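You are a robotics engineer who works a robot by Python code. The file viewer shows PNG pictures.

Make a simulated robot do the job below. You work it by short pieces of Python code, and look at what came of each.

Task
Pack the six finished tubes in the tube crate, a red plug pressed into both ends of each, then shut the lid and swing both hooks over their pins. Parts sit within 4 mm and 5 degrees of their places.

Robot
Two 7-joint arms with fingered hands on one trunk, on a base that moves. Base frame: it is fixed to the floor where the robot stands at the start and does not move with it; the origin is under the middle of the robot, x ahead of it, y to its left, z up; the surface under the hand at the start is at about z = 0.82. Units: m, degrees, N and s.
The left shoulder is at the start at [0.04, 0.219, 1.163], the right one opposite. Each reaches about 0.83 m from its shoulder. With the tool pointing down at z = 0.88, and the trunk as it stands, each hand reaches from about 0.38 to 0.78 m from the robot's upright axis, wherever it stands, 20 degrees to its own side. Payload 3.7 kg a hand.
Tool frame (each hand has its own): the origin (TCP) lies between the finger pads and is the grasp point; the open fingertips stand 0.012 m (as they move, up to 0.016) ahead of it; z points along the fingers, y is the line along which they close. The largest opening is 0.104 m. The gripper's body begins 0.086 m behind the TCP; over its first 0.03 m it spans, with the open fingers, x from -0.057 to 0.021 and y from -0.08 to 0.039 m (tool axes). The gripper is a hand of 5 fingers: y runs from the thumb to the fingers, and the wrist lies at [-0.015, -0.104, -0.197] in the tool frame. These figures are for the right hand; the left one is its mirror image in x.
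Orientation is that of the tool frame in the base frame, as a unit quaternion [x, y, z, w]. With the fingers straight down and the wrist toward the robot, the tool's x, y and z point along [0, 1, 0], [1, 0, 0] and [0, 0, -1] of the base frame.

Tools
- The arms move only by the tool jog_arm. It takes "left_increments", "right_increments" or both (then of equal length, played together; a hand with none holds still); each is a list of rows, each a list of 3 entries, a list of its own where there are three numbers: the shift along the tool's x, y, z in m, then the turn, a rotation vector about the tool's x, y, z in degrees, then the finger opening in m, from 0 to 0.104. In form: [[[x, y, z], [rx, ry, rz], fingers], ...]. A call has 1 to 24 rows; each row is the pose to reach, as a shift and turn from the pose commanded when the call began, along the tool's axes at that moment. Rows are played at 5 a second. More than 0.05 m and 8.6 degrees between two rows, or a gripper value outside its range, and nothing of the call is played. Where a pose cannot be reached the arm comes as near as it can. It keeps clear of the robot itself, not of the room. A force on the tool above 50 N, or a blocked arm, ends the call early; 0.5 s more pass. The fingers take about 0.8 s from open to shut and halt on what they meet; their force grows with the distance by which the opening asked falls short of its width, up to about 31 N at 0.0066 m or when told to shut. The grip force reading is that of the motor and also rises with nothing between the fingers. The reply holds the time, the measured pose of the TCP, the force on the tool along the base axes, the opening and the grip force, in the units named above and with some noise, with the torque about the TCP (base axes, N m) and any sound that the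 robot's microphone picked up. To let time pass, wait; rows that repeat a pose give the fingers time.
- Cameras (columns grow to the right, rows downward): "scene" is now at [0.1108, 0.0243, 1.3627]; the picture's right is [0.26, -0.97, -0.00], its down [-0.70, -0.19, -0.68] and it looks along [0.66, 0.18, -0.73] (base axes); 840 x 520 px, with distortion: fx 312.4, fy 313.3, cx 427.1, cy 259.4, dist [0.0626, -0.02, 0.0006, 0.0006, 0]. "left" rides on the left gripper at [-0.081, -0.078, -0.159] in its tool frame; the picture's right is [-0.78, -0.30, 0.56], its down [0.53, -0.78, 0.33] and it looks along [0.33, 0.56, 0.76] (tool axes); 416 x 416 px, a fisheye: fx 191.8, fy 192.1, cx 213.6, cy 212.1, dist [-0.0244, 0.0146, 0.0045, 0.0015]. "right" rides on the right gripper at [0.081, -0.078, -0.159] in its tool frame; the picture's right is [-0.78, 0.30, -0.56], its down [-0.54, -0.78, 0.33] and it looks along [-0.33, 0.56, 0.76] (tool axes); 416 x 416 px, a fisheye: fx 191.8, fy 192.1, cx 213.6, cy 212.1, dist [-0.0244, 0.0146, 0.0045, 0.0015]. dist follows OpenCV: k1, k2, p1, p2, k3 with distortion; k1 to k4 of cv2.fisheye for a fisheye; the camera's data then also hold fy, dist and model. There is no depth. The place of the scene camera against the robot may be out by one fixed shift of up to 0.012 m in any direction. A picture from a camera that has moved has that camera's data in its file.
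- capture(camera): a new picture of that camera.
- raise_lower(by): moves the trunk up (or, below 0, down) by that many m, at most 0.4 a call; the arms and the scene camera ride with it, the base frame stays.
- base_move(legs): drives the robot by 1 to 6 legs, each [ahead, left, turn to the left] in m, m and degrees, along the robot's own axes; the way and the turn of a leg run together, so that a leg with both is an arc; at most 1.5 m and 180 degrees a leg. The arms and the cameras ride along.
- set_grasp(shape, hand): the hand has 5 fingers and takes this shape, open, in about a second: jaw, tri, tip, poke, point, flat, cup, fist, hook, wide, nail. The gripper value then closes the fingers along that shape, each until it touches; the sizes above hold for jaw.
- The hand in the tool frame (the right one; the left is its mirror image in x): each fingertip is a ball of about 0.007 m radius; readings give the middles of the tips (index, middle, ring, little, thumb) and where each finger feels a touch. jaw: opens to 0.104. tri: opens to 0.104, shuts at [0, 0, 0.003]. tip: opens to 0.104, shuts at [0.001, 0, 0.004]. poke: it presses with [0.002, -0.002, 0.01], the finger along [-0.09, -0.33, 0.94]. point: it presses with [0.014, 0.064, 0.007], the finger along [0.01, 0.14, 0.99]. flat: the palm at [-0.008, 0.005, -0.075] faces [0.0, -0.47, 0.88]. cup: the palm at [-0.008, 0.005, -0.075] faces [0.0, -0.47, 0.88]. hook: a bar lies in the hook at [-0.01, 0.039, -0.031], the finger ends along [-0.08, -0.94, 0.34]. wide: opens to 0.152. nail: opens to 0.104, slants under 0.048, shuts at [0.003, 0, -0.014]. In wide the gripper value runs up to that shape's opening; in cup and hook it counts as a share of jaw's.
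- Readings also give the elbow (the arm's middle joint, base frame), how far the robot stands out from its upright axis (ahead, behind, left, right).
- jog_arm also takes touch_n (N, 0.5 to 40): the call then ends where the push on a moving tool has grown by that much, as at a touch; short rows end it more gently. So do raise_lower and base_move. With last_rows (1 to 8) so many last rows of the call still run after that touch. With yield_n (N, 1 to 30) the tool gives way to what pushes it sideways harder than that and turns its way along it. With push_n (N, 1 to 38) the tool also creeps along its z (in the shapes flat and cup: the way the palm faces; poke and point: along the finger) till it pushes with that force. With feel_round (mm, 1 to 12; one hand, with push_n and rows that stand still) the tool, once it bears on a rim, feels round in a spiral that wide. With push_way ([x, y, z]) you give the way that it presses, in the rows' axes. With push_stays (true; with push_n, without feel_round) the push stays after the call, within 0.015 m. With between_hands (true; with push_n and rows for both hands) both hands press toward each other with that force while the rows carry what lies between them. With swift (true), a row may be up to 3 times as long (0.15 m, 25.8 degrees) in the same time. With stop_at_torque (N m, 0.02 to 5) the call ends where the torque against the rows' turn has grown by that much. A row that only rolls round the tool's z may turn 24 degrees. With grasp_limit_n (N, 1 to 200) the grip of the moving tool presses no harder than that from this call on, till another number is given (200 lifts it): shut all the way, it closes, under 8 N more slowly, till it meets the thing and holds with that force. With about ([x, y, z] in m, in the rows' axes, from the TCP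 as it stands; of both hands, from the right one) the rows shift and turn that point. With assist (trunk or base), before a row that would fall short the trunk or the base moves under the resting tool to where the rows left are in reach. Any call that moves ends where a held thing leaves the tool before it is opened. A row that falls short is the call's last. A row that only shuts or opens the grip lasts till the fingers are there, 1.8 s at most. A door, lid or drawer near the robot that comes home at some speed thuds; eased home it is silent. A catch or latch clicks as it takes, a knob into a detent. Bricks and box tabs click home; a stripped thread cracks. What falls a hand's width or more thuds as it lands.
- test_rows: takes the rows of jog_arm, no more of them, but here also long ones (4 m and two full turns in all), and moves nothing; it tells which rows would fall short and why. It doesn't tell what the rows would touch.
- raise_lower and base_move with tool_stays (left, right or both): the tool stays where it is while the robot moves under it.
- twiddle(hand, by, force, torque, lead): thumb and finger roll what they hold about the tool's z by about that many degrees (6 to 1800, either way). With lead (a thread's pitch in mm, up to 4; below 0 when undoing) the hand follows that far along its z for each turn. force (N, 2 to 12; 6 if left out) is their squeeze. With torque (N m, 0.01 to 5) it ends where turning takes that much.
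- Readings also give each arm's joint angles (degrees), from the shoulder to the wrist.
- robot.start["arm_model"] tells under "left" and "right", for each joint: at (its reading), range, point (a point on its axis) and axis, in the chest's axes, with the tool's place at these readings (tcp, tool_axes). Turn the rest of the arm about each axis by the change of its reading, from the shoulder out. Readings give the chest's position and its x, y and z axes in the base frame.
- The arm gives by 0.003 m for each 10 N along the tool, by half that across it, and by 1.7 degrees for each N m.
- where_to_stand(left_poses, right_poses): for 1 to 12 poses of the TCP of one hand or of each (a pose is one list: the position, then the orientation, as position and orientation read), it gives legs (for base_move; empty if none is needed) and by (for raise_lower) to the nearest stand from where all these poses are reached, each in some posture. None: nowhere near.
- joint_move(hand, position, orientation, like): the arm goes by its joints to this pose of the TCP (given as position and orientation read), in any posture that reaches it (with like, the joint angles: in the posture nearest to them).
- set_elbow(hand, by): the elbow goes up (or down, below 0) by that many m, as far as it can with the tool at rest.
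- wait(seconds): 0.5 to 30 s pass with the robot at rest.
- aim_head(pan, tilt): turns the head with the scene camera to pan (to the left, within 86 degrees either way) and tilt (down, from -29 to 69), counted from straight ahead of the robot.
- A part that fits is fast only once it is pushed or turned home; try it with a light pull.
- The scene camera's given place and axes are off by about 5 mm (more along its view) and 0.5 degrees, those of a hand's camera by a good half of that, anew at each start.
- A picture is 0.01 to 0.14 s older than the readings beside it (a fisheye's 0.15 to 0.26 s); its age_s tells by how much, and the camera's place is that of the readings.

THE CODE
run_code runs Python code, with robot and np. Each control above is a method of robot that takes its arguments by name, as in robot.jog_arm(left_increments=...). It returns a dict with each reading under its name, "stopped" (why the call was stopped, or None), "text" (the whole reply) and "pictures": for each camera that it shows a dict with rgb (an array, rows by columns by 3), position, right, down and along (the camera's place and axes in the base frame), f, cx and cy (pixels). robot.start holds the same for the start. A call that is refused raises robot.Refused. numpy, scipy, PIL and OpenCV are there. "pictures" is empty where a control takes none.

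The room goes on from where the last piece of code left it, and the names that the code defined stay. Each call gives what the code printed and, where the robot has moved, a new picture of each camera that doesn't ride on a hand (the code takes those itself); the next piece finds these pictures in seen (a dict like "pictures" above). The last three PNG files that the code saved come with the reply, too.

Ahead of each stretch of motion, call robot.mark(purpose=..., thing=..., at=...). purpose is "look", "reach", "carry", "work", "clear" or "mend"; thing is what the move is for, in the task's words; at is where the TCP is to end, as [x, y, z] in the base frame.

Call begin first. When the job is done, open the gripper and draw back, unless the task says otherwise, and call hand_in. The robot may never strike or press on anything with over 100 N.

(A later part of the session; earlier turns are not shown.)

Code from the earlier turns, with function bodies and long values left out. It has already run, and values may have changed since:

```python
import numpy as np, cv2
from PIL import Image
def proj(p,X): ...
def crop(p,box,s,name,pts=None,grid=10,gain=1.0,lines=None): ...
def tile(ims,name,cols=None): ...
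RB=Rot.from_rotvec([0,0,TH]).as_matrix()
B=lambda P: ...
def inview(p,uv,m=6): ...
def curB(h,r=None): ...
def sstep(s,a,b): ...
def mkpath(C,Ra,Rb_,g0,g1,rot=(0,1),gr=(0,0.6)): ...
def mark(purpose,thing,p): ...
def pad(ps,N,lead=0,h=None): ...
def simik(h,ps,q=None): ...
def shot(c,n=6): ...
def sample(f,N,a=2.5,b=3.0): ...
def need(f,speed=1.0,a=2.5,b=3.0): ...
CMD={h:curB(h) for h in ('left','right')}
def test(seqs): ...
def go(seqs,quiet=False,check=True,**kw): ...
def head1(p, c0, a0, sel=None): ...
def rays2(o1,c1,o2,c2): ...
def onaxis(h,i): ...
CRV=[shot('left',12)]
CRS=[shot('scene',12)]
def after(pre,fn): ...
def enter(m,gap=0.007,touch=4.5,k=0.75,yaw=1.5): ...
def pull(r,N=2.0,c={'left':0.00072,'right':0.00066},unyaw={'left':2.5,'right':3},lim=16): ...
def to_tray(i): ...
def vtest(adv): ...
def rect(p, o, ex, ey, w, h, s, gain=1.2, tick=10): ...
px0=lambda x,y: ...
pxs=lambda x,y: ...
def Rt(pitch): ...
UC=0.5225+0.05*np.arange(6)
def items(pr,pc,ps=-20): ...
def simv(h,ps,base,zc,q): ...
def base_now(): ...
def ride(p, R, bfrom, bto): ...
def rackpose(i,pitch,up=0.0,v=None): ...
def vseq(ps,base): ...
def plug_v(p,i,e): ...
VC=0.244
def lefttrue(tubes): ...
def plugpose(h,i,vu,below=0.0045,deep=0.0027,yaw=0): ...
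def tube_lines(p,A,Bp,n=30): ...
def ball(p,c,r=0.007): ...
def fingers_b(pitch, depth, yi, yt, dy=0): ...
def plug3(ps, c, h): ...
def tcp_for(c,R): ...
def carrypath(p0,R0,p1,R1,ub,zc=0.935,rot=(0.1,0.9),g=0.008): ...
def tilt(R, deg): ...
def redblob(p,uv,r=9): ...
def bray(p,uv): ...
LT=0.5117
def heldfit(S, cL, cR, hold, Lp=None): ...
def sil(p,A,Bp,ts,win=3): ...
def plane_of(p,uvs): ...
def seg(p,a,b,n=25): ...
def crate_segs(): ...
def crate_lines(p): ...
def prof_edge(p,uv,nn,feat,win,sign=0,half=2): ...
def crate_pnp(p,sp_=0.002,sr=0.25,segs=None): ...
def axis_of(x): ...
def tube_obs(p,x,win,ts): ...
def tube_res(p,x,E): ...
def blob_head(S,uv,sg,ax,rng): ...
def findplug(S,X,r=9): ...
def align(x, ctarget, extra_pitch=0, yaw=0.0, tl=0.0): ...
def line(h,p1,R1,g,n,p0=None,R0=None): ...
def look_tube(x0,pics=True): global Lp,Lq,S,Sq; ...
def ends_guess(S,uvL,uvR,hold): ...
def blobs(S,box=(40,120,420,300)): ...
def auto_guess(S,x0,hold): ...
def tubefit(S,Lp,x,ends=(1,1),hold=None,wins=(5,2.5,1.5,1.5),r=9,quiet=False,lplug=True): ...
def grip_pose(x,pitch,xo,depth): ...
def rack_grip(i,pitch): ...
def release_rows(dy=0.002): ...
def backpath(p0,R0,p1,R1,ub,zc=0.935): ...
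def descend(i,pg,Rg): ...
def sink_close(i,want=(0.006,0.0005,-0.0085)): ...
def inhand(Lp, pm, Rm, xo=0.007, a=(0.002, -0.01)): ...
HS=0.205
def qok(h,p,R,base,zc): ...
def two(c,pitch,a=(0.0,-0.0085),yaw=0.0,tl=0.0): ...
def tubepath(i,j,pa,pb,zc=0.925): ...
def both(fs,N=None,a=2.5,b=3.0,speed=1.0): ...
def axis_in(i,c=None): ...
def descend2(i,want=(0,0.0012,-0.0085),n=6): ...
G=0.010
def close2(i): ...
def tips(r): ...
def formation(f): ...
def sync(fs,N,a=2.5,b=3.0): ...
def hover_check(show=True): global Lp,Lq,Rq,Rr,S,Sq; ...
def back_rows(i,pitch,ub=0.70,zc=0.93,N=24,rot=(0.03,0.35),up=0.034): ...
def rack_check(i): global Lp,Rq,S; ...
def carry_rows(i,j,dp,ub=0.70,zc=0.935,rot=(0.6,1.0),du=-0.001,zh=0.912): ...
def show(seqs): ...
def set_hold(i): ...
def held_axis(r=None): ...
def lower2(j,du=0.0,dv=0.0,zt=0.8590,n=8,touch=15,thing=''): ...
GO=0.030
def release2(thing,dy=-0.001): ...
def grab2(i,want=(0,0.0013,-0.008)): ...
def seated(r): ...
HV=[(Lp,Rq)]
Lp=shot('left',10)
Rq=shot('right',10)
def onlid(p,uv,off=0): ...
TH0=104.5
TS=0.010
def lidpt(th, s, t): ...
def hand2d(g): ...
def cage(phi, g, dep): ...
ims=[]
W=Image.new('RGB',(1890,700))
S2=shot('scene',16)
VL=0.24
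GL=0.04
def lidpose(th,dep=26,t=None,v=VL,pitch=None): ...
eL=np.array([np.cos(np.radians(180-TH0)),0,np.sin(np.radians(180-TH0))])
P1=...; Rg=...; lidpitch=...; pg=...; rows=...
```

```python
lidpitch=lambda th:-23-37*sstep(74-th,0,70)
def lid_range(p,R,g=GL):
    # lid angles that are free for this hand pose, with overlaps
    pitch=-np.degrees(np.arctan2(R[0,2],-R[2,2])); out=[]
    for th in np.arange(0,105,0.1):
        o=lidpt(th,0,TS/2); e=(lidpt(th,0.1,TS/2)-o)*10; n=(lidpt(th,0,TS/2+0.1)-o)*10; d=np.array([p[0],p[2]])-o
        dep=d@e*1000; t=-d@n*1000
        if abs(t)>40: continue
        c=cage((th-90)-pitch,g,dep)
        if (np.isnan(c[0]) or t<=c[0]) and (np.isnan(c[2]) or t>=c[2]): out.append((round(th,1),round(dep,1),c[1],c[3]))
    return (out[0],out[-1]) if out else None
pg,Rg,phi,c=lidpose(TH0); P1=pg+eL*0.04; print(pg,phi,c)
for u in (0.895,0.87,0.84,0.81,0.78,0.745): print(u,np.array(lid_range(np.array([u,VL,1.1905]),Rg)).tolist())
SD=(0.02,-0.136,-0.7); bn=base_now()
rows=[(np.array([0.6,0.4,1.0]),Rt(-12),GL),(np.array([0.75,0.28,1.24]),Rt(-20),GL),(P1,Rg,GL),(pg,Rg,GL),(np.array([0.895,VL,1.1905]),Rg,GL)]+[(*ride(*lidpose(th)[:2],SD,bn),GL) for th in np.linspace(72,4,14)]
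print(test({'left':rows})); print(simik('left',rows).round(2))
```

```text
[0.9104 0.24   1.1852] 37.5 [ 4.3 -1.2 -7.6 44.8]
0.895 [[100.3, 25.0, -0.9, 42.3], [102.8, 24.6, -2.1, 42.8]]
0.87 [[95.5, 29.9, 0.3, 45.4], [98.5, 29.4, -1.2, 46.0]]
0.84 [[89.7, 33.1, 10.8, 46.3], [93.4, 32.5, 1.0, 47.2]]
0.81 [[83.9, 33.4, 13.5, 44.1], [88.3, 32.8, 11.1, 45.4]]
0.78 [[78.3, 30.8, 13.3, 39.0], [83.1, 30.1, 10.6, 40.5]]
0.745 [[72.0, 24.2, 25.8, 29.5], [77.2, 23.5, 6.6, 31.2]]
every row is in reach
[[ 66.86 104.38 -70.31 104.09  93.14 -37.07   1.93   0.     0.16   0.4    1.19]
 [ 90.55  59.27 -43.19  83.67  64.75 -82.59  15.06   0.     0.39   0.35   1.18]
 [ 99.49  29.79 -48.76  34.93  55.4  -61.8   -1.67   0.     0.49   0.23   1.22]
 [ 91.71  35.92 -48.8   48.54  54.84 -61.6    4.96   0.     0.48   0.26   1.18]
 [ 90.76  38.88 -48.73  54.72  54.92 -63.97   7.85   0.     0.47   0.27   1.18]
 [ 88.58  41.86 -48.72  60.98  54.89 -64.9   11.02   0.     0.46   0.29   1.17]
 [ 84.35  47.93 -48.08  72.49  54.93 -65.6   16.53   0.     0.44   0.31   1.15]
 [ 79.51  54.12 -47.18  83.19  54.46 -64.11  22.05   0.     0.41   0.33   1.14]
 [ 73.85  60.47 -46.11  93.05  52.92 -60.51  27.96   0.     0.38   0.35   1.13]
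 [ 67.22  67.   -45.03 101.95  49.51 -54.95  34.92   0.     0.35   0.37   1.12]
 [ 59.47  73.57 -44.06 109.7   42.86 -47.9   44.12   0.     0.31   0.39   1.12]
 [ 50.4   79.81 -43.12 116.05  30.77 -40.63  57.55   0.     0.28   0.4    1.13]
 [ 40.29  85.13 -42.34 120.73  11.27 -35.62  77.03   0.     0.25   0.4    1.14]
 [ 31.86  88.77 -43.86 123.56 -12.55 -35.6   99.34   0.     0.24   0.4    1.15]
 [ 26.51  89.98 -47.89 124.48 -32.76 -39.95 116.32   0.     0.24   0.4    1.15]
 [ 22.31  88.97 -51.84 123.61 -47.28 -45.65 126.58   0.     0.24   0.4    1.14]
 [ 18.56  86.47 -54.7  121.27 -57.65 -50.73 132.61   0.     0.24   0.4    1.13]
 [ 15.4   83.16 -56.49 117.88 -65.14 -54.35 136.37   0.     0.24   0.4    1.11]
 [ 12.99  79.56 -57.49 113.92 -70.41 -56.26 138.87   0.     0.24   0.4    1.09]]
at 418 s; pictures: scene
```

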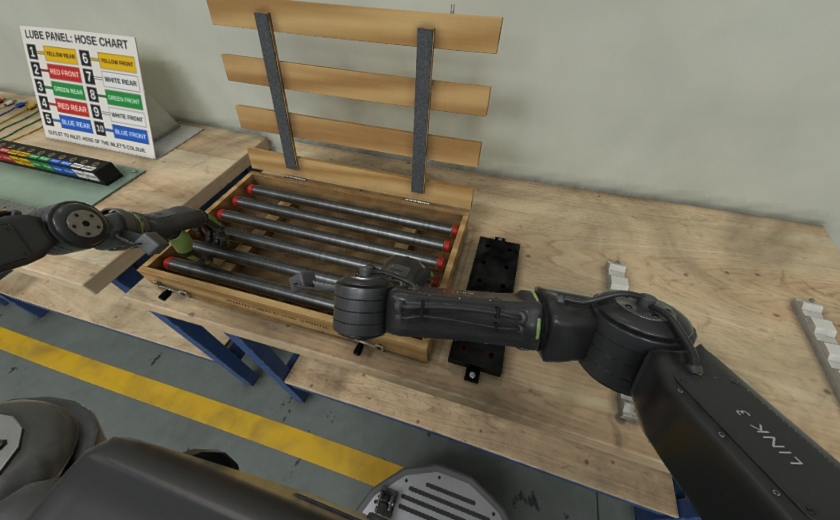

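```python
def lid_clear(p,R,g,th=TH0):
    o=lidpt(th,0,TS/2); e=(lidpt(th,0.1,TS/2)-o)*10; n=(lidpt(th,0,TS/2+0.1)-o)*10
    P=np.vstack(hand2d(g)); P=np.vstack([P,[[g*500+25,-50,12],[30,-85,15],[-50,-65,20]]])
    X=np.array([p[0],p[2]])+(P[:,:1]*R[[0,2],1]+P[:,1:2]*R[[0,2],2])/1000-o
    s=X@e*1000; t=X@n*1000
    return (np.hypot(np.maximum(-s,0),np.maximum(np.abs(t)-5,0))-P[:,2]).min()
GA=0.046
pl,Rl=CMD['left']; pr,Rr_=CMD['right']; P1=pg+eL*0.042
fl=mkpath([pl,pl-Rl[:,2]*0.16,[0.62,0.36,1.12],[0.76,0.25,1.28],P1+[-0.03,0,0.04],P1],Rl,Rg,0.027,GA,rot=(0.1,0.9),gr=(0.15,0.5))
PRR=np.array([0.60,-0.33,1.02])
fr=mkpath([pr,pr-Rr_[:,2]*0.12,[0.56,-0.03,1.02],PRR],Rr_,Rt(-20),0.027,0.027,rot=(0.2,1))
N=need(fl,0.9,3.5,4); seqs={'left':sample(fl,N,a=3.5,b=4),'right':pad(sample(fr,N-2,a=3.5,b=3),N)}
seqs['left']=[(p,R,0.027 if k<3 else GA) for k,(p,R,g) in enumerate(seqs['left'])]
for (p,R,g),(p2,_,_) in zip(seqs['left'],seqs['right']): print(p.round(3),round(lid_clear(p,R,g),1),p2.round(3))
print(test(seqs))
```

```text
[0.574 0.447 0.873] 204.6 [0.573 0.036 0.868]
[0.572 0.446 0.893] 211.5 [0.571 0.035 0.884]
[0.571 0.442 0.925] 219.8 [0.568 0.031 0.91 ]
[0.576 0.432 0.966] 216.9 [0.565 0.019 0.941]
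[0.586 0.418 1.004] 217.3 [ 0.564 -0.003  0.966]
[0.6   0.402 1.04 ] 212.7 [ 0.565 -0.031  0.984]
[0.618 0.385 1.073] 204.1 [ 0.568 -0.062  0.996]
[0.639 0.366 1.104] 191.9 [ 0.571 -0.094  1.004]
[0.663 0.347 1.133] 176.7 [ 0.574 -0.127  1.009]
[0.689 0.329 1.16 ] 158.5 [ 0.578 -0.16   1.013]
[0.718 0.31  1.185] 137.6 [ 0.582 -0.193  1.016]
[0.749 0.293 1.207] 113.6 [ 0.586 -0.226  1.018]
[0.783 0.277 1.225] 86.7 [ 0.591 -0.259  1.019]
[0.819 0.262 1.239] 62.7 [ 0.595 -0.292  1.02 ]
[0.858 0.249 1.246] 40.7 [ 0.598 -0.317  1.02 ]
[0.893 0.242 1.243] 33.8 [ 0.6   -0.329  1.02 ]
[0.913 0.24  1.233] 17.8 [ 0.6  -0.33  1.02]
[0.92  0.24  1.227] 9.2 [ 0.6  -0.33  1.02]
[0.921 0.24  1.226] 8.3 [ 0.6  -0.33  1.02]
right hand would fall short: row 14, 15, 16, 17, 18, 19 (row 14: joint 4 at its end (1 is at the shoulder); short by 0.023 m and 1.0 degrees; the last pose is in reach with the trunk moved by -0.05 m; with assist the robot looks for a place from which the rows are in reach)
at 418 s; pictures: scene
```

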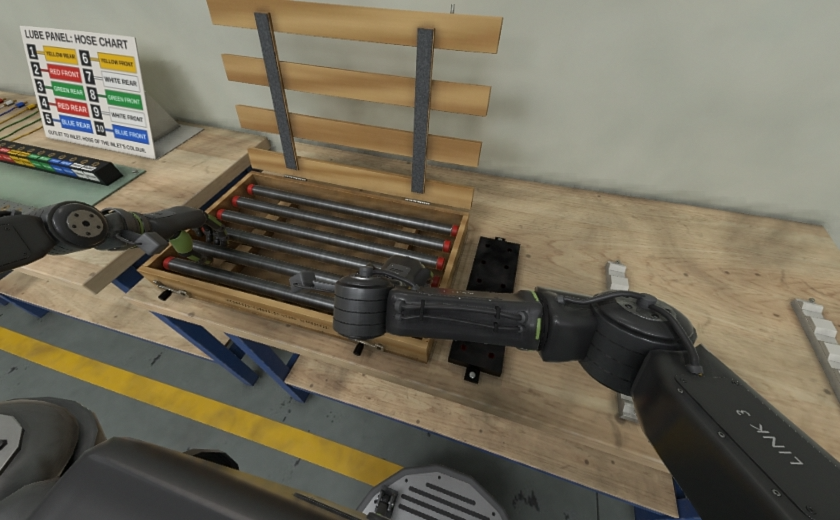

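```python
PRR=np.array([0.655,-0.24,0.97])
fr=mkpath([pr,pr-Rr_[:,2]*0.11,[0.59,-0.02,0.975],PRR],Rr_,Rt(-12),0.027,0.027,rot=(0.2,1))
seqs['right']=pad(sample(fr,N-5,a=3.5,b=3),N)
print([p.round(3).tolist() for p,_,_ in seqs['right'][:8]])
mark('reach','lid',P1)
r=go(seqs); tips(r)
S=shot('scene',10); Lp=shot('left',8); Rq=shot('right',8); Sq,y,n=crate_pnp(S)
def lid_lines(p,th):
    L=[]
    for s,t in ((0,0),(0,TS),(0.048,0),(0.096,0)):
        X=lidpt(th,s,t); L.append(seg(p,(X[0],-0.04,X[1]),(X[0],0.529,X[1]),60))
    return L
crop(S,(120,130,480,370),5,'s.png',gain=1.3,grid=20)
crop(Lp,(60,60,416,416),4,'l.png',gain=1.3,grid=20,lines=lid_lines(Lp,TH0))
crop(Rq,(0,40,260,330),4,'r.png',gain=1.3,grid=20)
```

```text
[[0.573, 0.036, 0.868], [0.571, 0.035, 0.885], [0.57, 0.03, 0.91], [0.573, 0.014, 0.939], [0.582, -0.013, 0.956], [0.593, -0.044, 0.965], [0.603, -0.075, 0.969], [0.614, -0.107, 0.971]]
  L p[0.9195 0.2384 1.2244] F[-0.5  0.2  0.3] T[0.01 0.04 0.01] gap 0.0444 gf 0.0 elbow[0.49 0.23 1.22] q[100  32 -54  38  59 -62   1]
  R p[ 0.6551 -0.2393  0.9693] F[-0.2  0.4  0. ] T[-0.02 -0.02  0.01] gap 0.0262 gf 0.0 elbow[ 0.46 -0.55  1.14] q[ 84  40 -87 126  36 -88  86]
  t 422.9 chest z 1.1603 stopped: None ["left joints allow a turn about the tool's z of: [10.0, -60.0]", "right joints allow a turn about the tool's z of: [90.0, -240.0]"]
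  tips L [[30.0, 4.0], [30.0, 4.0], [30.0, -0.0], [32.0, -11.0], [-31.0, 3.0]] 
  tips R [[20.0, 4.0], [21.0, 3.0], [21.0, 0.0], [22.0, -12.0], [-21.0, 4.0]]
at 423 s; pictures: scene, s.png, l.png, r.png
```

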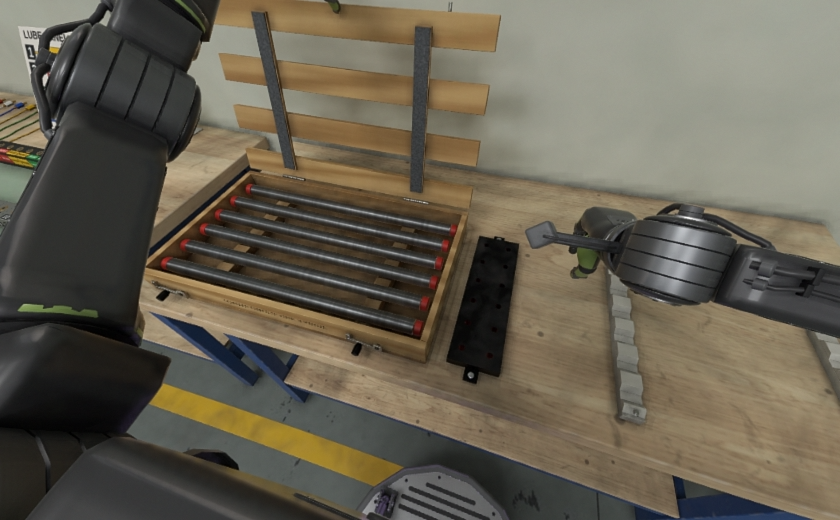

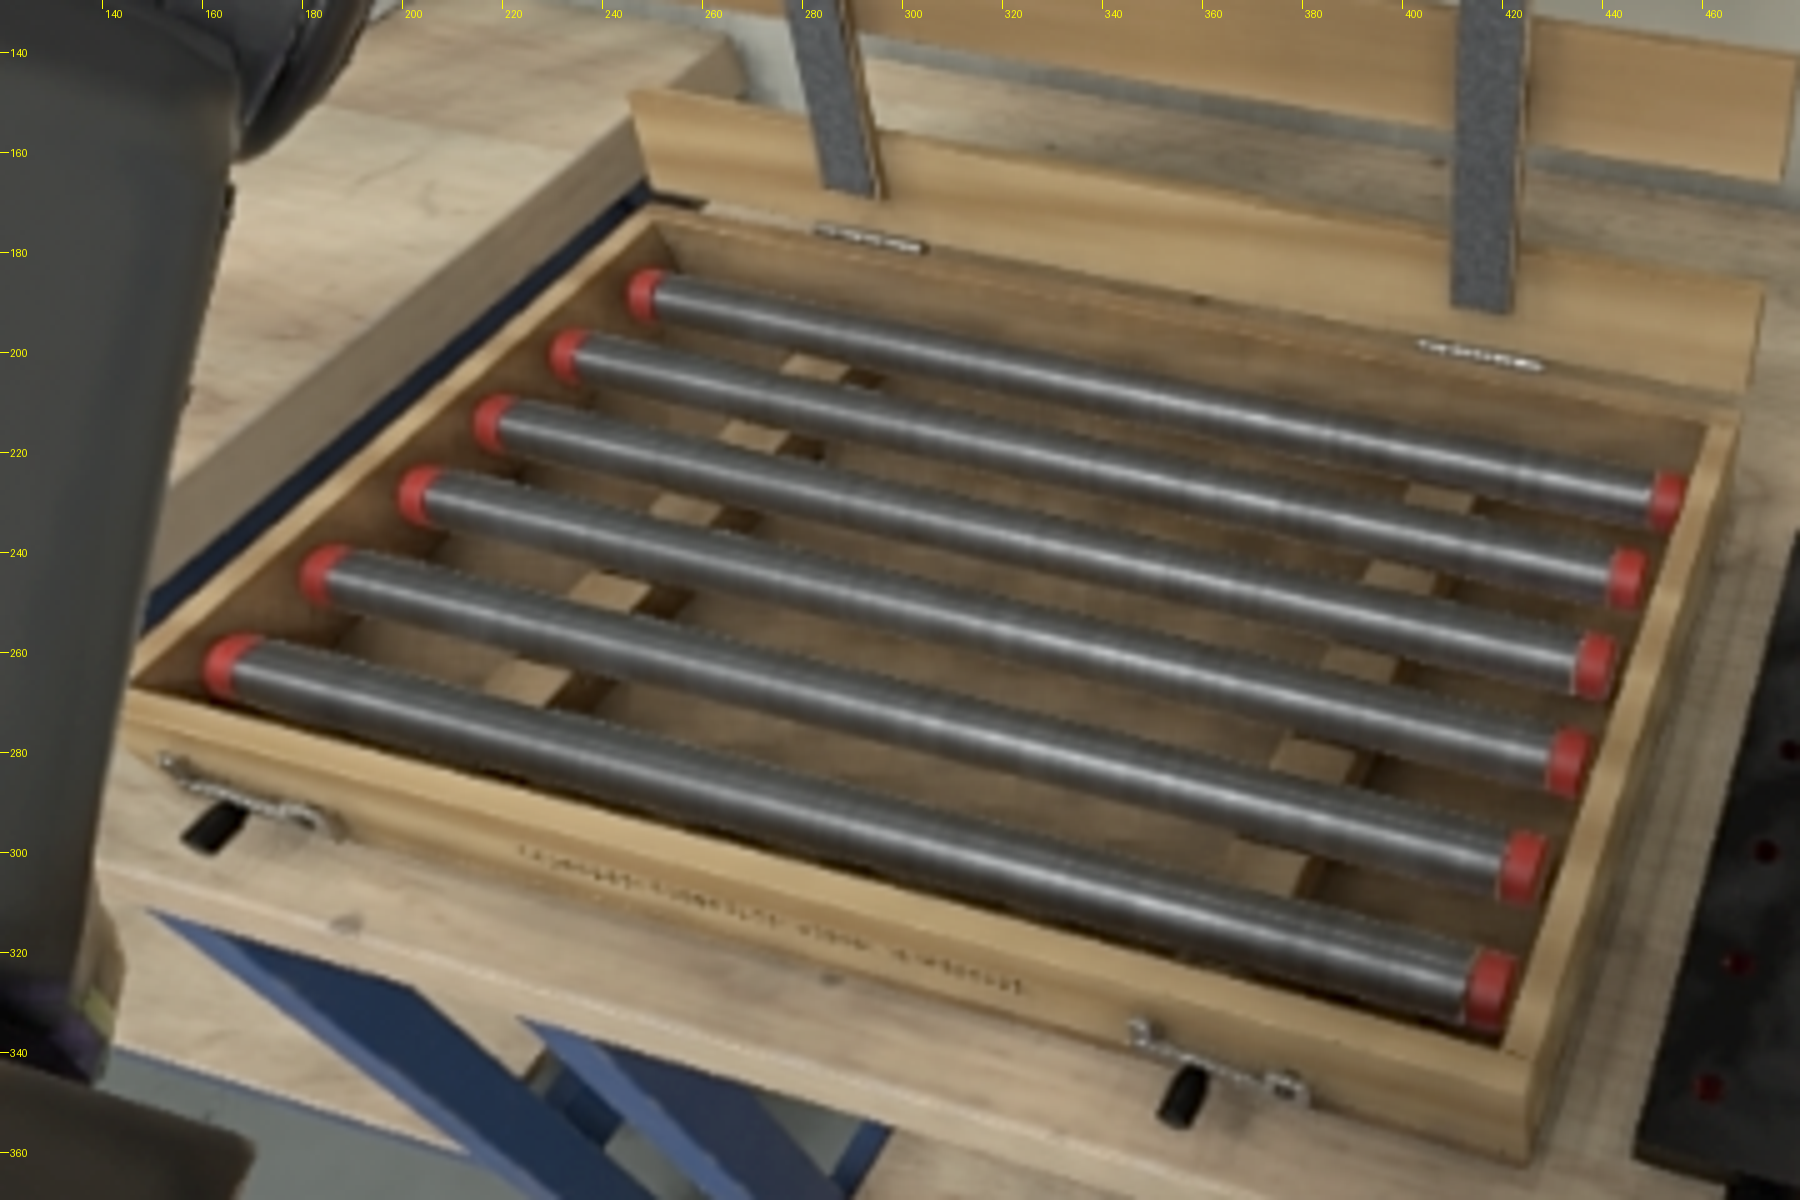

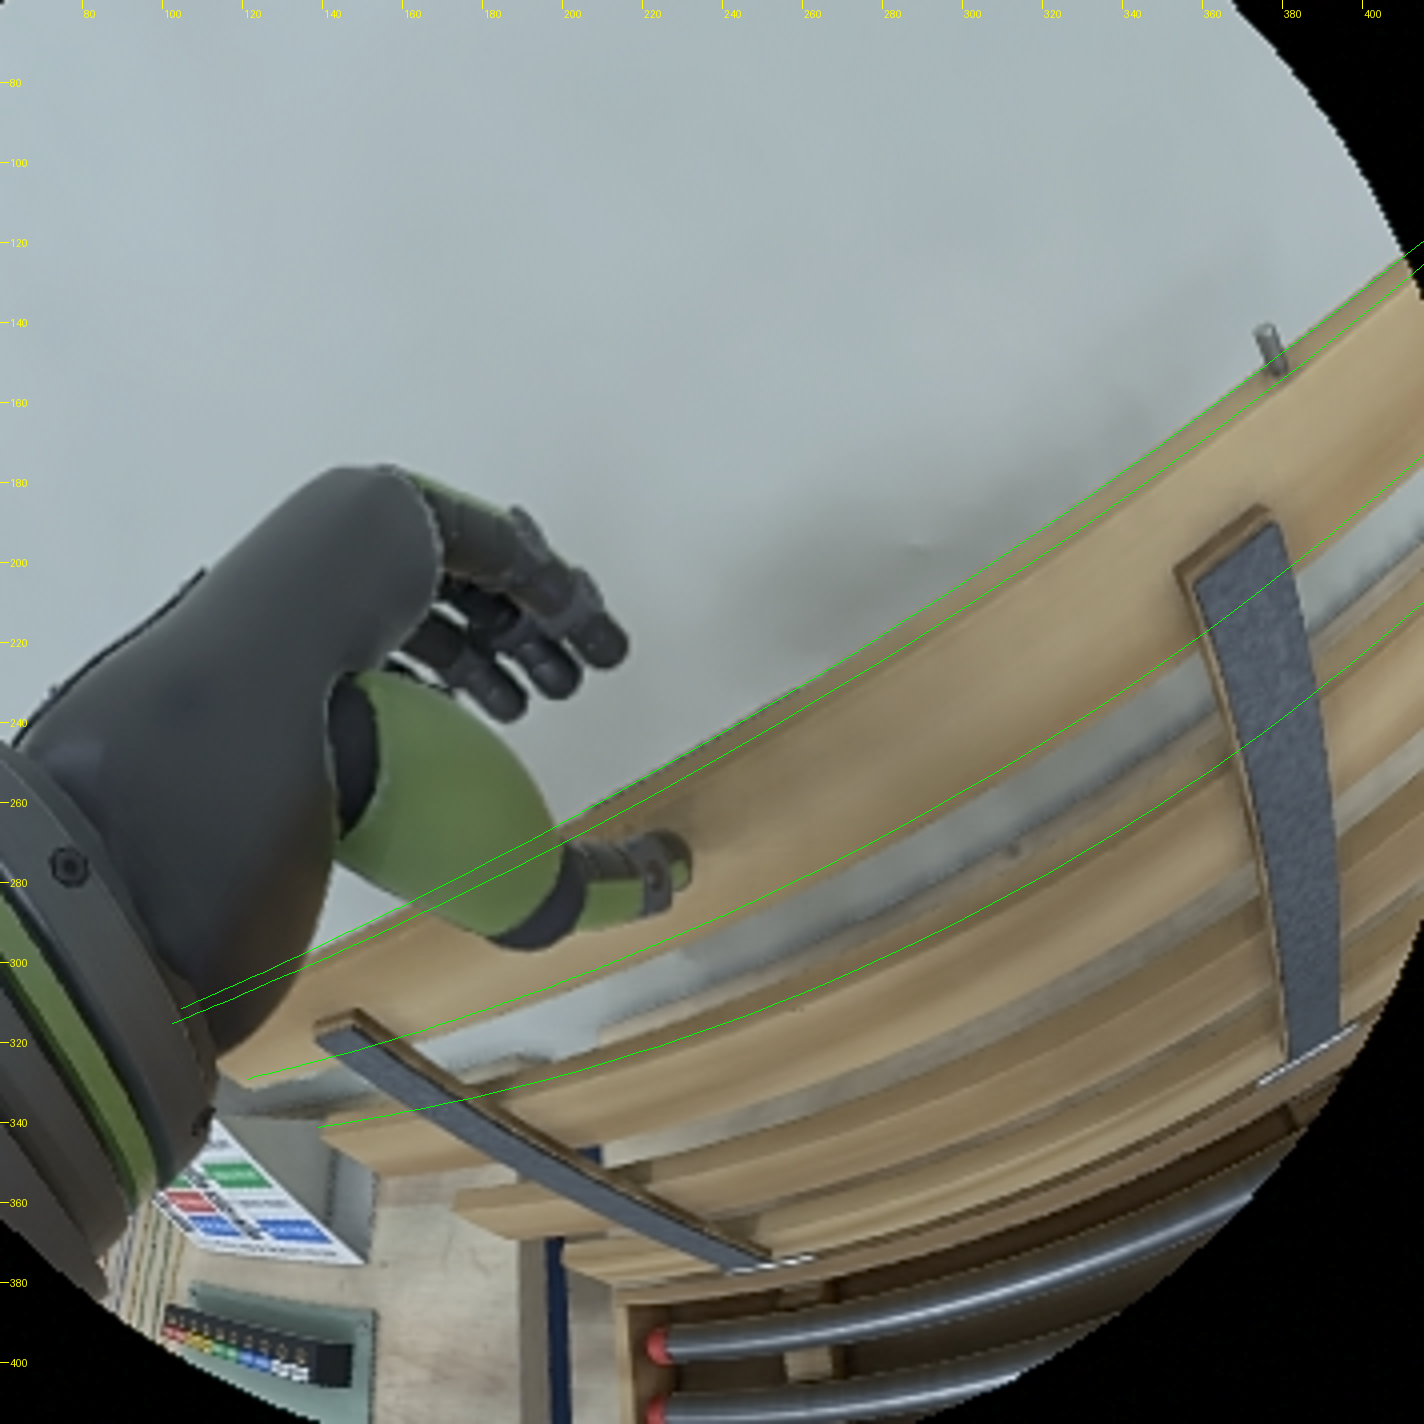

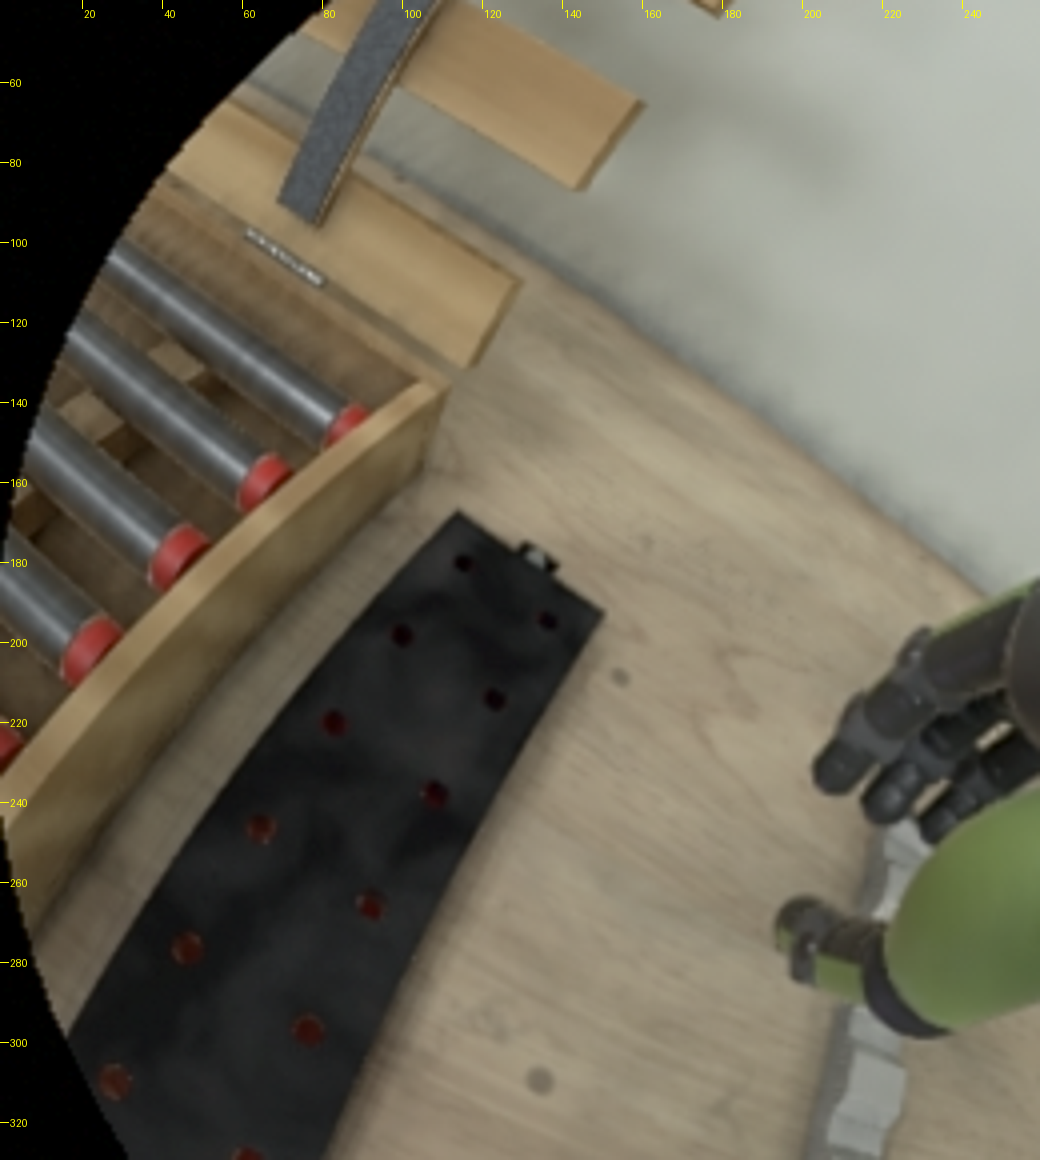

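```python
o=RB.T@Sq['position']
for j in range(6):
    E=[]
    for sg in (1,-1):
        X=np.array([UC[j],VC+sg*LT/2,0.8625])
        for k in range(3): X,n=head1(Sq,X,np.array([0,-sg,0.]))
        d=X-o; E.append((o+d*(0.8625-o[2])/d[2],n))
    L=np.linalg.norm(E[0][0]-E[1][0])
    print(j,'u',round(E[0][0][0]-UC[j],4),round(E[1][0][0]-UC[j],4),'centre v',round((E[0][0][1]+E[1][0][1])/2,4),'length',round(L,4),E[0][1],E[1][1])
ims=[]
for sg in (1,-1):
    for j in range(6):
        uv=proj(Sq,B([UC[j],VC+sg*0.259,0.8625]))[0]; ims.append(crop(S,(uv[0]-11,uv[1]-10,uv[0]+12,uv[1]+11),13,None,grid=0,gain=1.3))
W=Image.new('RGB',(1800,560))
for k,im in enumerate(ims): W.paste(im,((k%6)*300,(k//6)*280))
W.save('a.png')
```

```text
0 u 0.0011 0.0014 centre v 0.2444 length 0.5107 43 56
1 u 0.0016 0.0012 centre v 0.2475 length 0.5098 41 61
2 u 0.0024 0.0018 centre v 0.2446 length 0.51 41 61
3 u 0.0012 0.001 centre v 0.2473 length 0.5094 38 62
4 u 0.0012 0.0008 centre v 0.2469 length 0.5088 35 69
5 u 0.0014 0.0005 centre v 0.2417 length 0.5101 36 52
at 423 s; pictures: a.png
```

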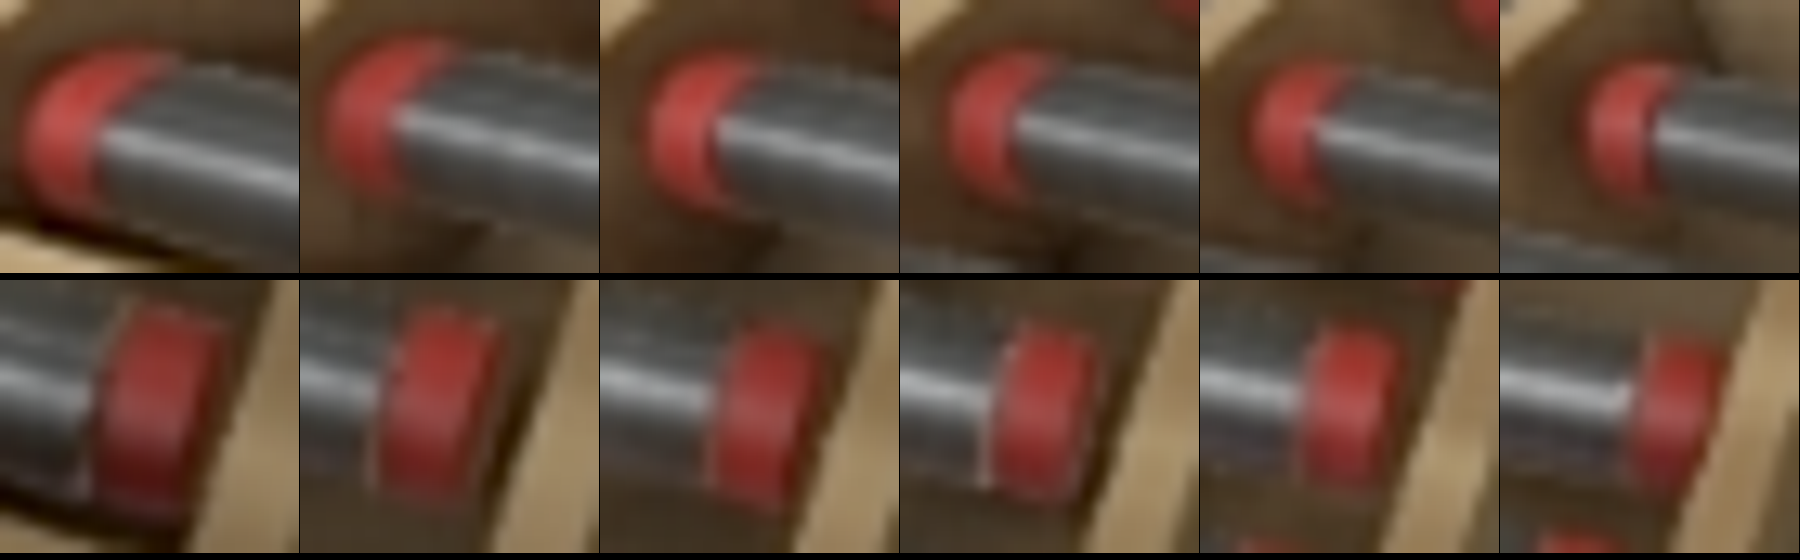

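```python
def wall_v(p,v0,us,z=0.8845,win=2.5):
    out=[]; 
    for u in us:
        X=np.array([u,v0,z]); uv,uv2=proj(p,B(np.array([X,X+[0.003,0,0]])))
        if not inview(p,uv): continue
        tg=(uv2-uv)/np.linalg.norm(uv2-uv); nn=np.array([-tg[1],tg[0]])
        e=prof_edge(p,uv,nn,lambda C:C.mean(1),win)
        if e is None or e[1]<6: continue
        o,d=bray(p,e[0]); Y=o+d*(z-o[2])/d[2]; out.append(Y[:2])
    return np.array(out)
def end_v(p,j,sg,z=0.8615):
    o=RB.T@p['position']; X=np.array([UC[j],VC+sg*LT/2,z])
    for k in range(3): X,n=head1(p,X,np.array([0,-sg,0.]))
    Y,miss=rays2(np.array([UC[j],0,z]),np.array([UC[j],1,z]),o,X); d=X-o
    return round(Y[1],4),round(miss*1000,1),n,(o+d*(z-o[2])/d[2]).round(4)[:2]
for nm,p,sg in (('L0',HV[0][0],1),('L1',HV[1][0],1),('R0',HV[0][1],-1),('R1',HV[1][1],-1)):
    w=wall_v(p,0.516 if sg>0 else -0.029,np.arange(0.498,0.545,0.004)); print(nm,'wall',np.median(w[:,1]).round(4),w[:,1].std().round(4),len(w),'tube0 end',end_v(p,0,sg),'tube5',end_v(p,5,sg))
for v0 in (0.516,0.528,-0.029,-0.041):
    w=wall_v(Sq,v0,np.arange(0.50,0.80,0.008),win=1.6); k=np.polyfit(w[:,0]-0.65,w[:,1],1); print('scene',v0,k.round(4),len(w),(w[:,1]-np.polyval(k,w[:,0]-0.65)).std().round(4))
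print([end_v(Sq,j,-1)[:3] for j in range(6)]); print([end_v(Sq,j,1)[:3] for j in range(6)])
for v0 in (-0.029,-0.041):
    w=wall_v(Rq,v0,np.arange(0.56,0.80,0.008),win=2); k=np.polyfit(w[:,0]-0.65,w[:,1],1); print('right cam',v0,k.round(4),len(w))
print([end_v(Rq,j,-1)[:3] for j in range(2,6)])
```

```text
L0 wall 0.5149 0.0002 12 tube0 end (np.float64(0.4998), np.float64(2.0), 66, array([0.5204, 0.4994])) tube5 (np.float64(0.4992), np.float64(0.2), 47, array([0.7728, 0.4993]))
L1 wall 0.5162 0.0003 12 tube0 end (np.float64(0.5014), np.float64(1.5), 77, array([0.5209, 0.501 ])) tube5 (np.float64(0.4989), np.float64(0.4), 37, array([0.7715, 0.4986]))
R0 wall -0.0313 0.0004 12 tube0 end (np.float64(-0.0133), np.float64(3.5), 70, array([ 0.5261, -0.0139])) tube5 (np.float64(-0.0128), np.float64(2.8), 44, array([ 0.7776, -0.0144]))
R1 wall -0.0288 0.0003 10 tube0 end (np.float64(-0.0112), np.float64(3.1), 76, array([ 0.5258, -0.0121])) tube5 (np.float64(-0.0118), np.float64(0.6), 31, array([ 0.774 , -0.0124]))
scene 0.516 [0.0013 0.5161] 38 0.0001
scene 0.528 [0.0021 0.5285] 37 0.0004
scene -0.029 [ 0.0021 -0.0292] 38 0.0002
scene -0.041 [ 0.0031 -0.0409] 38 0.0002
[(np.float64(-0.0109), np.float64(1.7), 56), (np.float64(-0.0074), np.float64(1.5), 61), (np.float64(-0.0104), np.float64(2.1), 61), (np.float64(-0.0074), np.float64(1.4), 63), (np.float64(-0.0075), np.float64(2.2), 70), (np.float64(-0.0133), np.float64(1.1), 52)]
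[(np.float64(0.5002), np.float64(1.4), 43), (np.float64(0.5024), np.float64(1.9), 41), (np.float64(0.499), np.float64(2.6), 41), (np.float64(0.502), np.float64(1.6), 38), (np.float64(0.5012), np.float64(1.5), 35), (np.float64(0.4965), np.float64(1.7), 36)]
right cam -0.029 [ 0.0085 -0.0303] 26
right cam -0.041 [ 0.0082 -0.0419] 27
[(np.float64(-0.0112), np.float64(1.0), 59), (np.float64(-0.0079), np.float64(0.4), 59), (np.float64(-0.0083), np.float64(0.1), 52), (np.float64(-0.0135), np.float64(0.1), 34)]
at 423 s; pictures: none, as the robot has not moved
```

```python
UCF=[u+0.0008 for u in UC]; ZS=0.8615
L0=[end_v(Sq,j,1)[0] for j in range(6)]; OFFS=[1.45,4.2,0.9,3.85,3.25,-2.1]
def nudge_pose(j,pitch,depth):
    R=Rt(pitch); return np.array([UCF[j],VC-HS+0.004,ZS])-R@np.array([0,0.0005,-depth]),R
def ax_tool(j):
    pm,Rm=curB('right'); return Rm.T@(np.array([UCF[j],pm[1],ZS])-pm)
ph,Rh=nudge_pose(4,-11,-0.016); pr,Rr_=CMD['right']
f=mkpath([pr,[0.68,-0.08,0.975],ph-Rh[:,2]*0.09,ph],Rr_,Rh,GO,GO)
seq=sample(f,need(f,0.95,2.5,3.5),a=2.5,b=3.5); print([p.round(3).tolist() for p,_,_ in seq])
print(test({'right':seq+[(*nudge_pose(4,-11,0.006),GO)]}))
mark('mend','tube 3: centre it between the end walls',ph)
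r=go({'right':seq}); print(ax_tool(4),curB('left')[0])
Rq=shot('right'); crop(Rq,(76,130,316,370),5,'r.png',gain=1.4,lines=sum([tube_lines(Rq,np.array([UCF[j],0.5,ZS]),np.array([UCF[j],-0.01,ZS])) for j in (3,4,5)],[]))
```

```text
[[0.657, -0.228, 0.97], [0.661, -0.2, 0.971], [0.668, -0.158, 0.971], [0.675, -0.116, 0.969], [0.683, -0.074, 0.965], [0.691, -0.033, 0.957], [0.701, 0.005, 0.942], [0.711, 0.033, 0.915], [0.717, 0.042, 0.89], [0.719, 0.043, 0.879], [0.72, 0.043, 0.877]]
every row is in reach
  R p[0.7205 0.0451 0.8747] F[0.2 0.5 0.4] T[ 0.03 -0.01 -0.02] gap 0.029 gf 0.1 elbow[ 0.5  -0.25  1.08] q[ 75 -15 -92  64  27 -79  86]
  t 425.9 chest z 1.159 stopped: None ["right joints allow a turn about the tool's z of: [20.0, -110.0]"]
[0.     0.0003 0.0135] [0.9199 0.2388 1.2244]
at 426 s; pictures: scene, r.png
```

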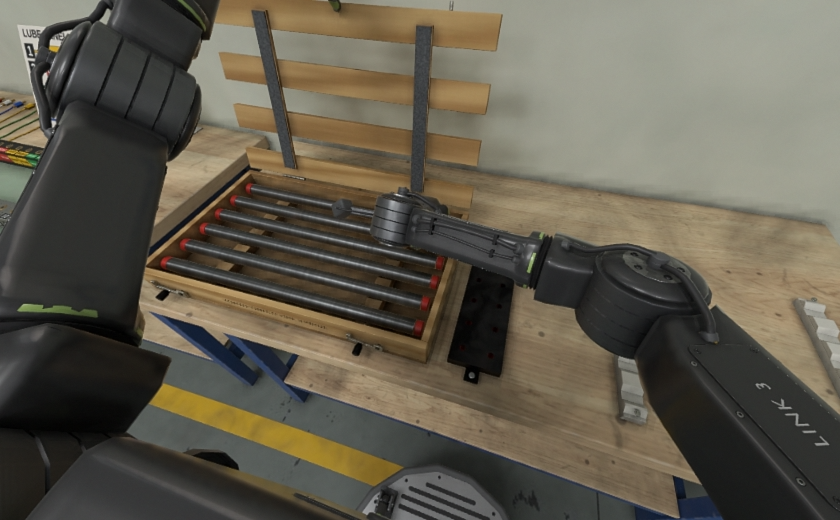

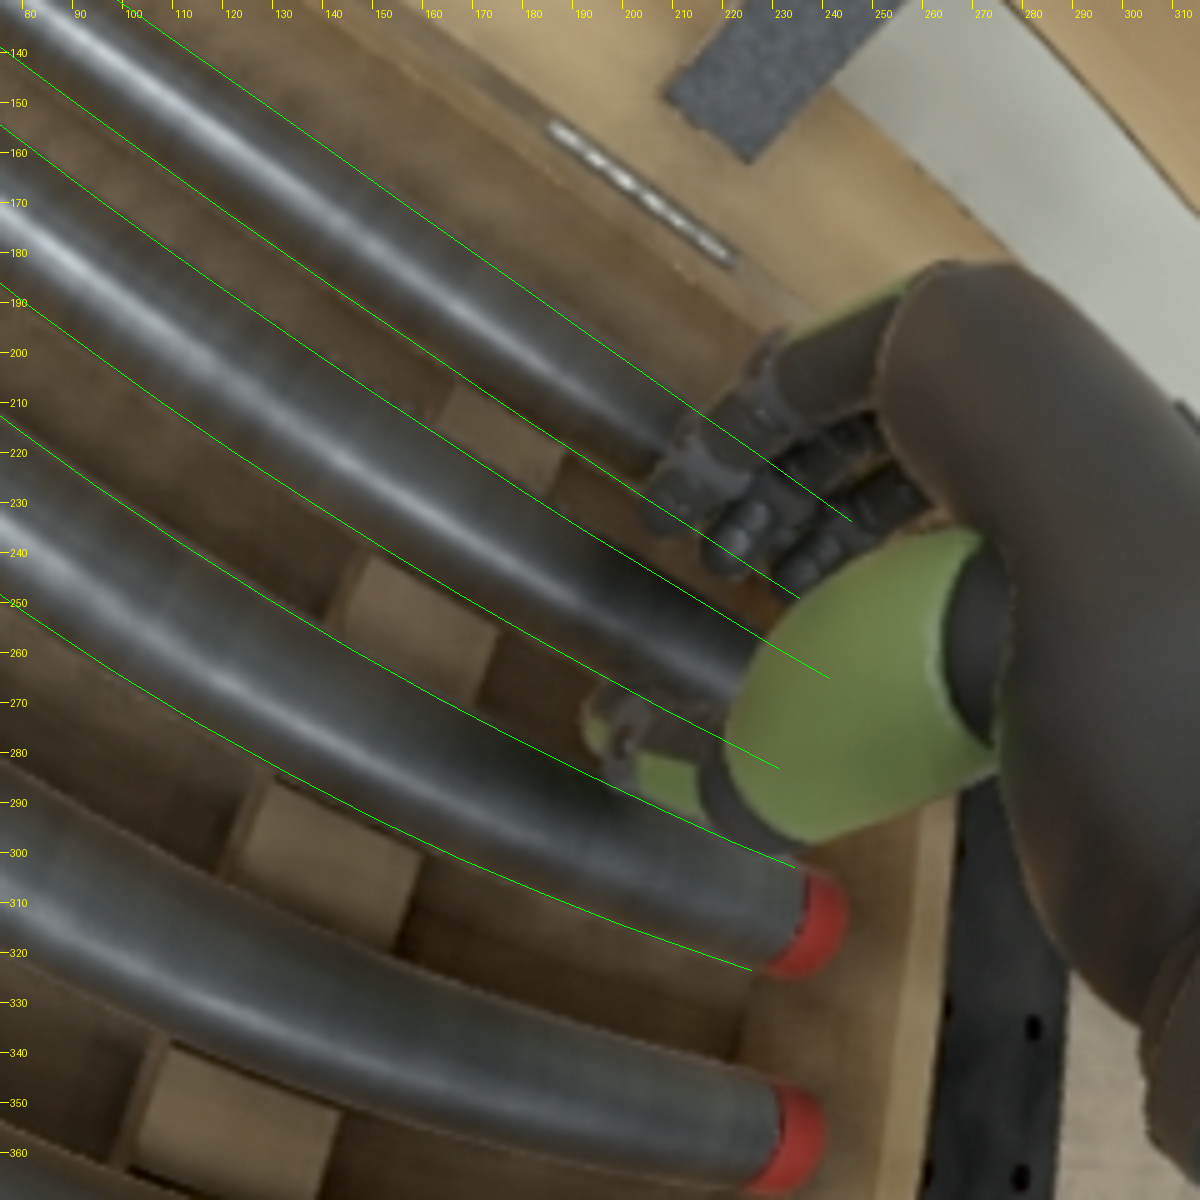

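```python
def gaps_right(p,js):
    for j in js:
        w=wall_v(p,-0.029,np.arange(UC[j]-0.02,UC[j]+0.021,0.004)); e=end_v(p,j,-1)
        if len(w): print(' tube',j,'right gap',round((e[0]-np.median(w[:,1]))*1000,1),e[1:3],len(w))
gaps_right(Rq,(3,2))
def offsets():
    global S,Sq
    S=shot('scene',8); Sq,y,n=crate_pnp(S); d=np.array([end_v(Sq,j,1)[0]-L0[j] for j in range(6)])*1000
    d-=np.mean(d[[0,2,5]]); out=(np.array(OFFS)+d).round(1); print('offsets mm',out); return out
def pinch_slide(j,mm,name,depth=0.004):
    pm,Rm=curB('right'); pc,Rc=CMD['right']; d=Rm@(ax_tool(j)-np.array([0,0.0003,-depth]))
    mark('mend',name+': centre it between the end walls',pm+d)
    r=go({'right':[(pc+d*t,Rc,GO) for t in (0.3,0.72,0.95,1)]+[(pc+d,Rc,G)]},grasp_limit_n=7); print(ax_tool(j))
    if r['stopped'] or 'heard' in r['text']: return r
    pc=CMD['right'][0]; s=np.array([0,-mm/1000,0.0005])
    r=go({'right':[(pc+s*t,Rc,G) for t in (0.1,0.5,0.85,1,1)]},grasp_limit_n=16); return r
offsets()
r=pinch_slide(4,3.25+3,'tube 3'); o4=offsets()
```

```text
tube 3 right gap 21.1 (np.float64(1.4), 68) 11
 tube 2 right gap 17.6 (np.float64(2.1), 73) 11
offsets mm [ 1.5  4.2  0.9  3.9  3.4 -2.2]
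  R p[0.7248 0.0437 0.8594] F[ 2.1 -1.   3.3] T[-0.06  0.03  0.06] gap 0.0214 gf 7.0 elbow[ 0.5  -0.26  1.07] q[ 73 -16 -92  62  26 -77  86]
  t 427.7 chest z 1.159 stopped: None ['right_touch: [[0.0063, 0.0136, 0.0036], [-0.0111, 0.0127, 0.0034], [-0.027, 0.0137, 0.0019], -, [0.0, -0.0144, 0.0029]]', "right joints allow a turn about the tool's z of: [10.0, -110.0]"]
[-0.     -0.0011 -0.0023]
  R p[0.7233 0.0414 0.86  ] F[ 4.2  6.3 -0.6] T[-0.08  0.01  0.18] gap 0.02 gf 16.2 elbow[ 0.5  -0.26  1.07] q[ 73 -14 -92  64  26 -77  86]
  t 428.9 chest z 1.1593 stopped: None ['right_touch: [[0.0058, 0.014, 0.0033], [-0.01, 0.0132, 0.0041], [-0.0282, 0.0124, 0.0009], [-0.0431, 0.0102, -0.008], [0.0017, -0.0127, 0.0023]]', "right joints allow a turn about the tool's z of: [20.0, -110.0]"]
offsets mm [ 1.4  4.   0.8  3.9  1.2 -2. ]
at 429 s; pictures: scene
```

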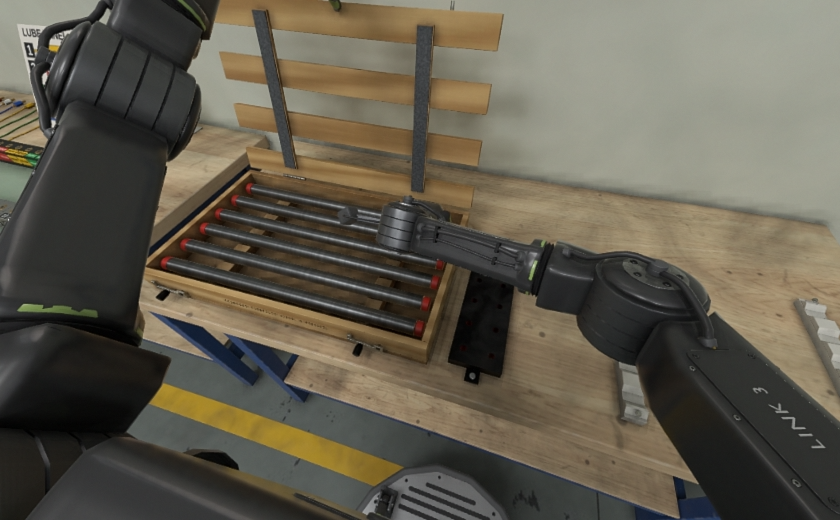

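```python
def hop(j,name,pitch=-9):
    pc,Rc=CMD['right']; pc=pc+[0,0.002,0]; ph,Rh=nudge_pose(j,pitch,-0.014)
    up=-Rc[:,2]; rows=[(pc+up*0.001,Rc,0.022),(pc+up*0.005,Rc,GO)]; a=pc+up*0.005
    f=mkpath([a,a+up*0.05,ph-Rh[:,2]*0.04,ph],Rc,Rh,GO,GO); rows+=sample(f,6 if abs(ph[0]-a[0])<0.07 else 7,a=2,b=2.5)
    print([p.round(3).tolist() for p,_,_ in rows])
    mark('mend',name+': centre it between the end walls',ph)
    r=go({'right':rows}); print(ax_tool(j)); return r
r=hop(3,'tube 4')
if r['stopped'] is None and 'heard' not in r['text'] and abs(ax_tool(3)[1])<0.004:
    r=pinch_slide(3,3.85+3.8,'tube 4'); o4=offsets()
```

```text
[[0.723, 0.039, 0.861], [0.722, 0.039, 0.865], [0.72, 0.039, 0.874], [0.709, 0.039, 0.893], [0.686, 0.041, 0.903], [0.671, 0.043, 0.888], [0.67, 0.043, 0.877], [0.671, 0.043, 0.875]]
  R p[0.6708 0.0447 0.8748] F[ 0.2 -0.2  0.1] T[-0.03  0.01  0.02] gap 0.0301 gf 0.1 elbow[ 0.5  -0.27  1.07] q[ 73 -13 -92  74  27 -87  90]
  t 430.9 chest z 1.1618 stopped: None ["right joints allow a turn about the tool's z of: [20.0, -130.0]"]
[0.     0.0003 0.0135]
  R p[0.6748 0.0436 0.8601] F[ 2.3 -0.8  4.7] T[-0.04 -0.11  0.08] gap 0.0218 gf 7.0 elbow[ 0.5  -0.27  1.07] q[ 71 -14 -93  72  26 -85  90]
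  t 432.9 chest z 1.1618 stopped: None ['right_touch: [[0.0073, 0.0132, 0.0038], [-0.0108, 0.0137, 0.0039], [-0.0263, 0.0129, 0.0011], -, [-0.0001, -0.012, 0.0017]]', "right joints allow a turn about the tool's z of: [20.0, -120.0]"]
[-0.     -0.0013 -0.0016]
  R p[0.6746 0.0418 0.8602] F[4.  8.3 2. ] T[-0.09 -0.02  0.19] gap 0.0208 gf 16.3 elbow[ 0.5  -0.27  1.06] q[ 71 -12 -92  75  25 -85  90]
  t 434.1 chest z 1.1611 stopped: None ['right_touch: [[0.0069, 0.0141, 0.0031], [-0.0109, 0.0128, 0.0027], [-0.0271, 0.0122, 0.0007], [-0.0414, 0.0106, -0.009], [0.0014, -0.0127, 0.0016]]', "right joints allow a turn about the tool's z of: [20.0, -130.0]"]
offsets mm [ 1.3  4.1  1.   1.2  1.3 -2.1]
at 434 s; pictures: scene
```

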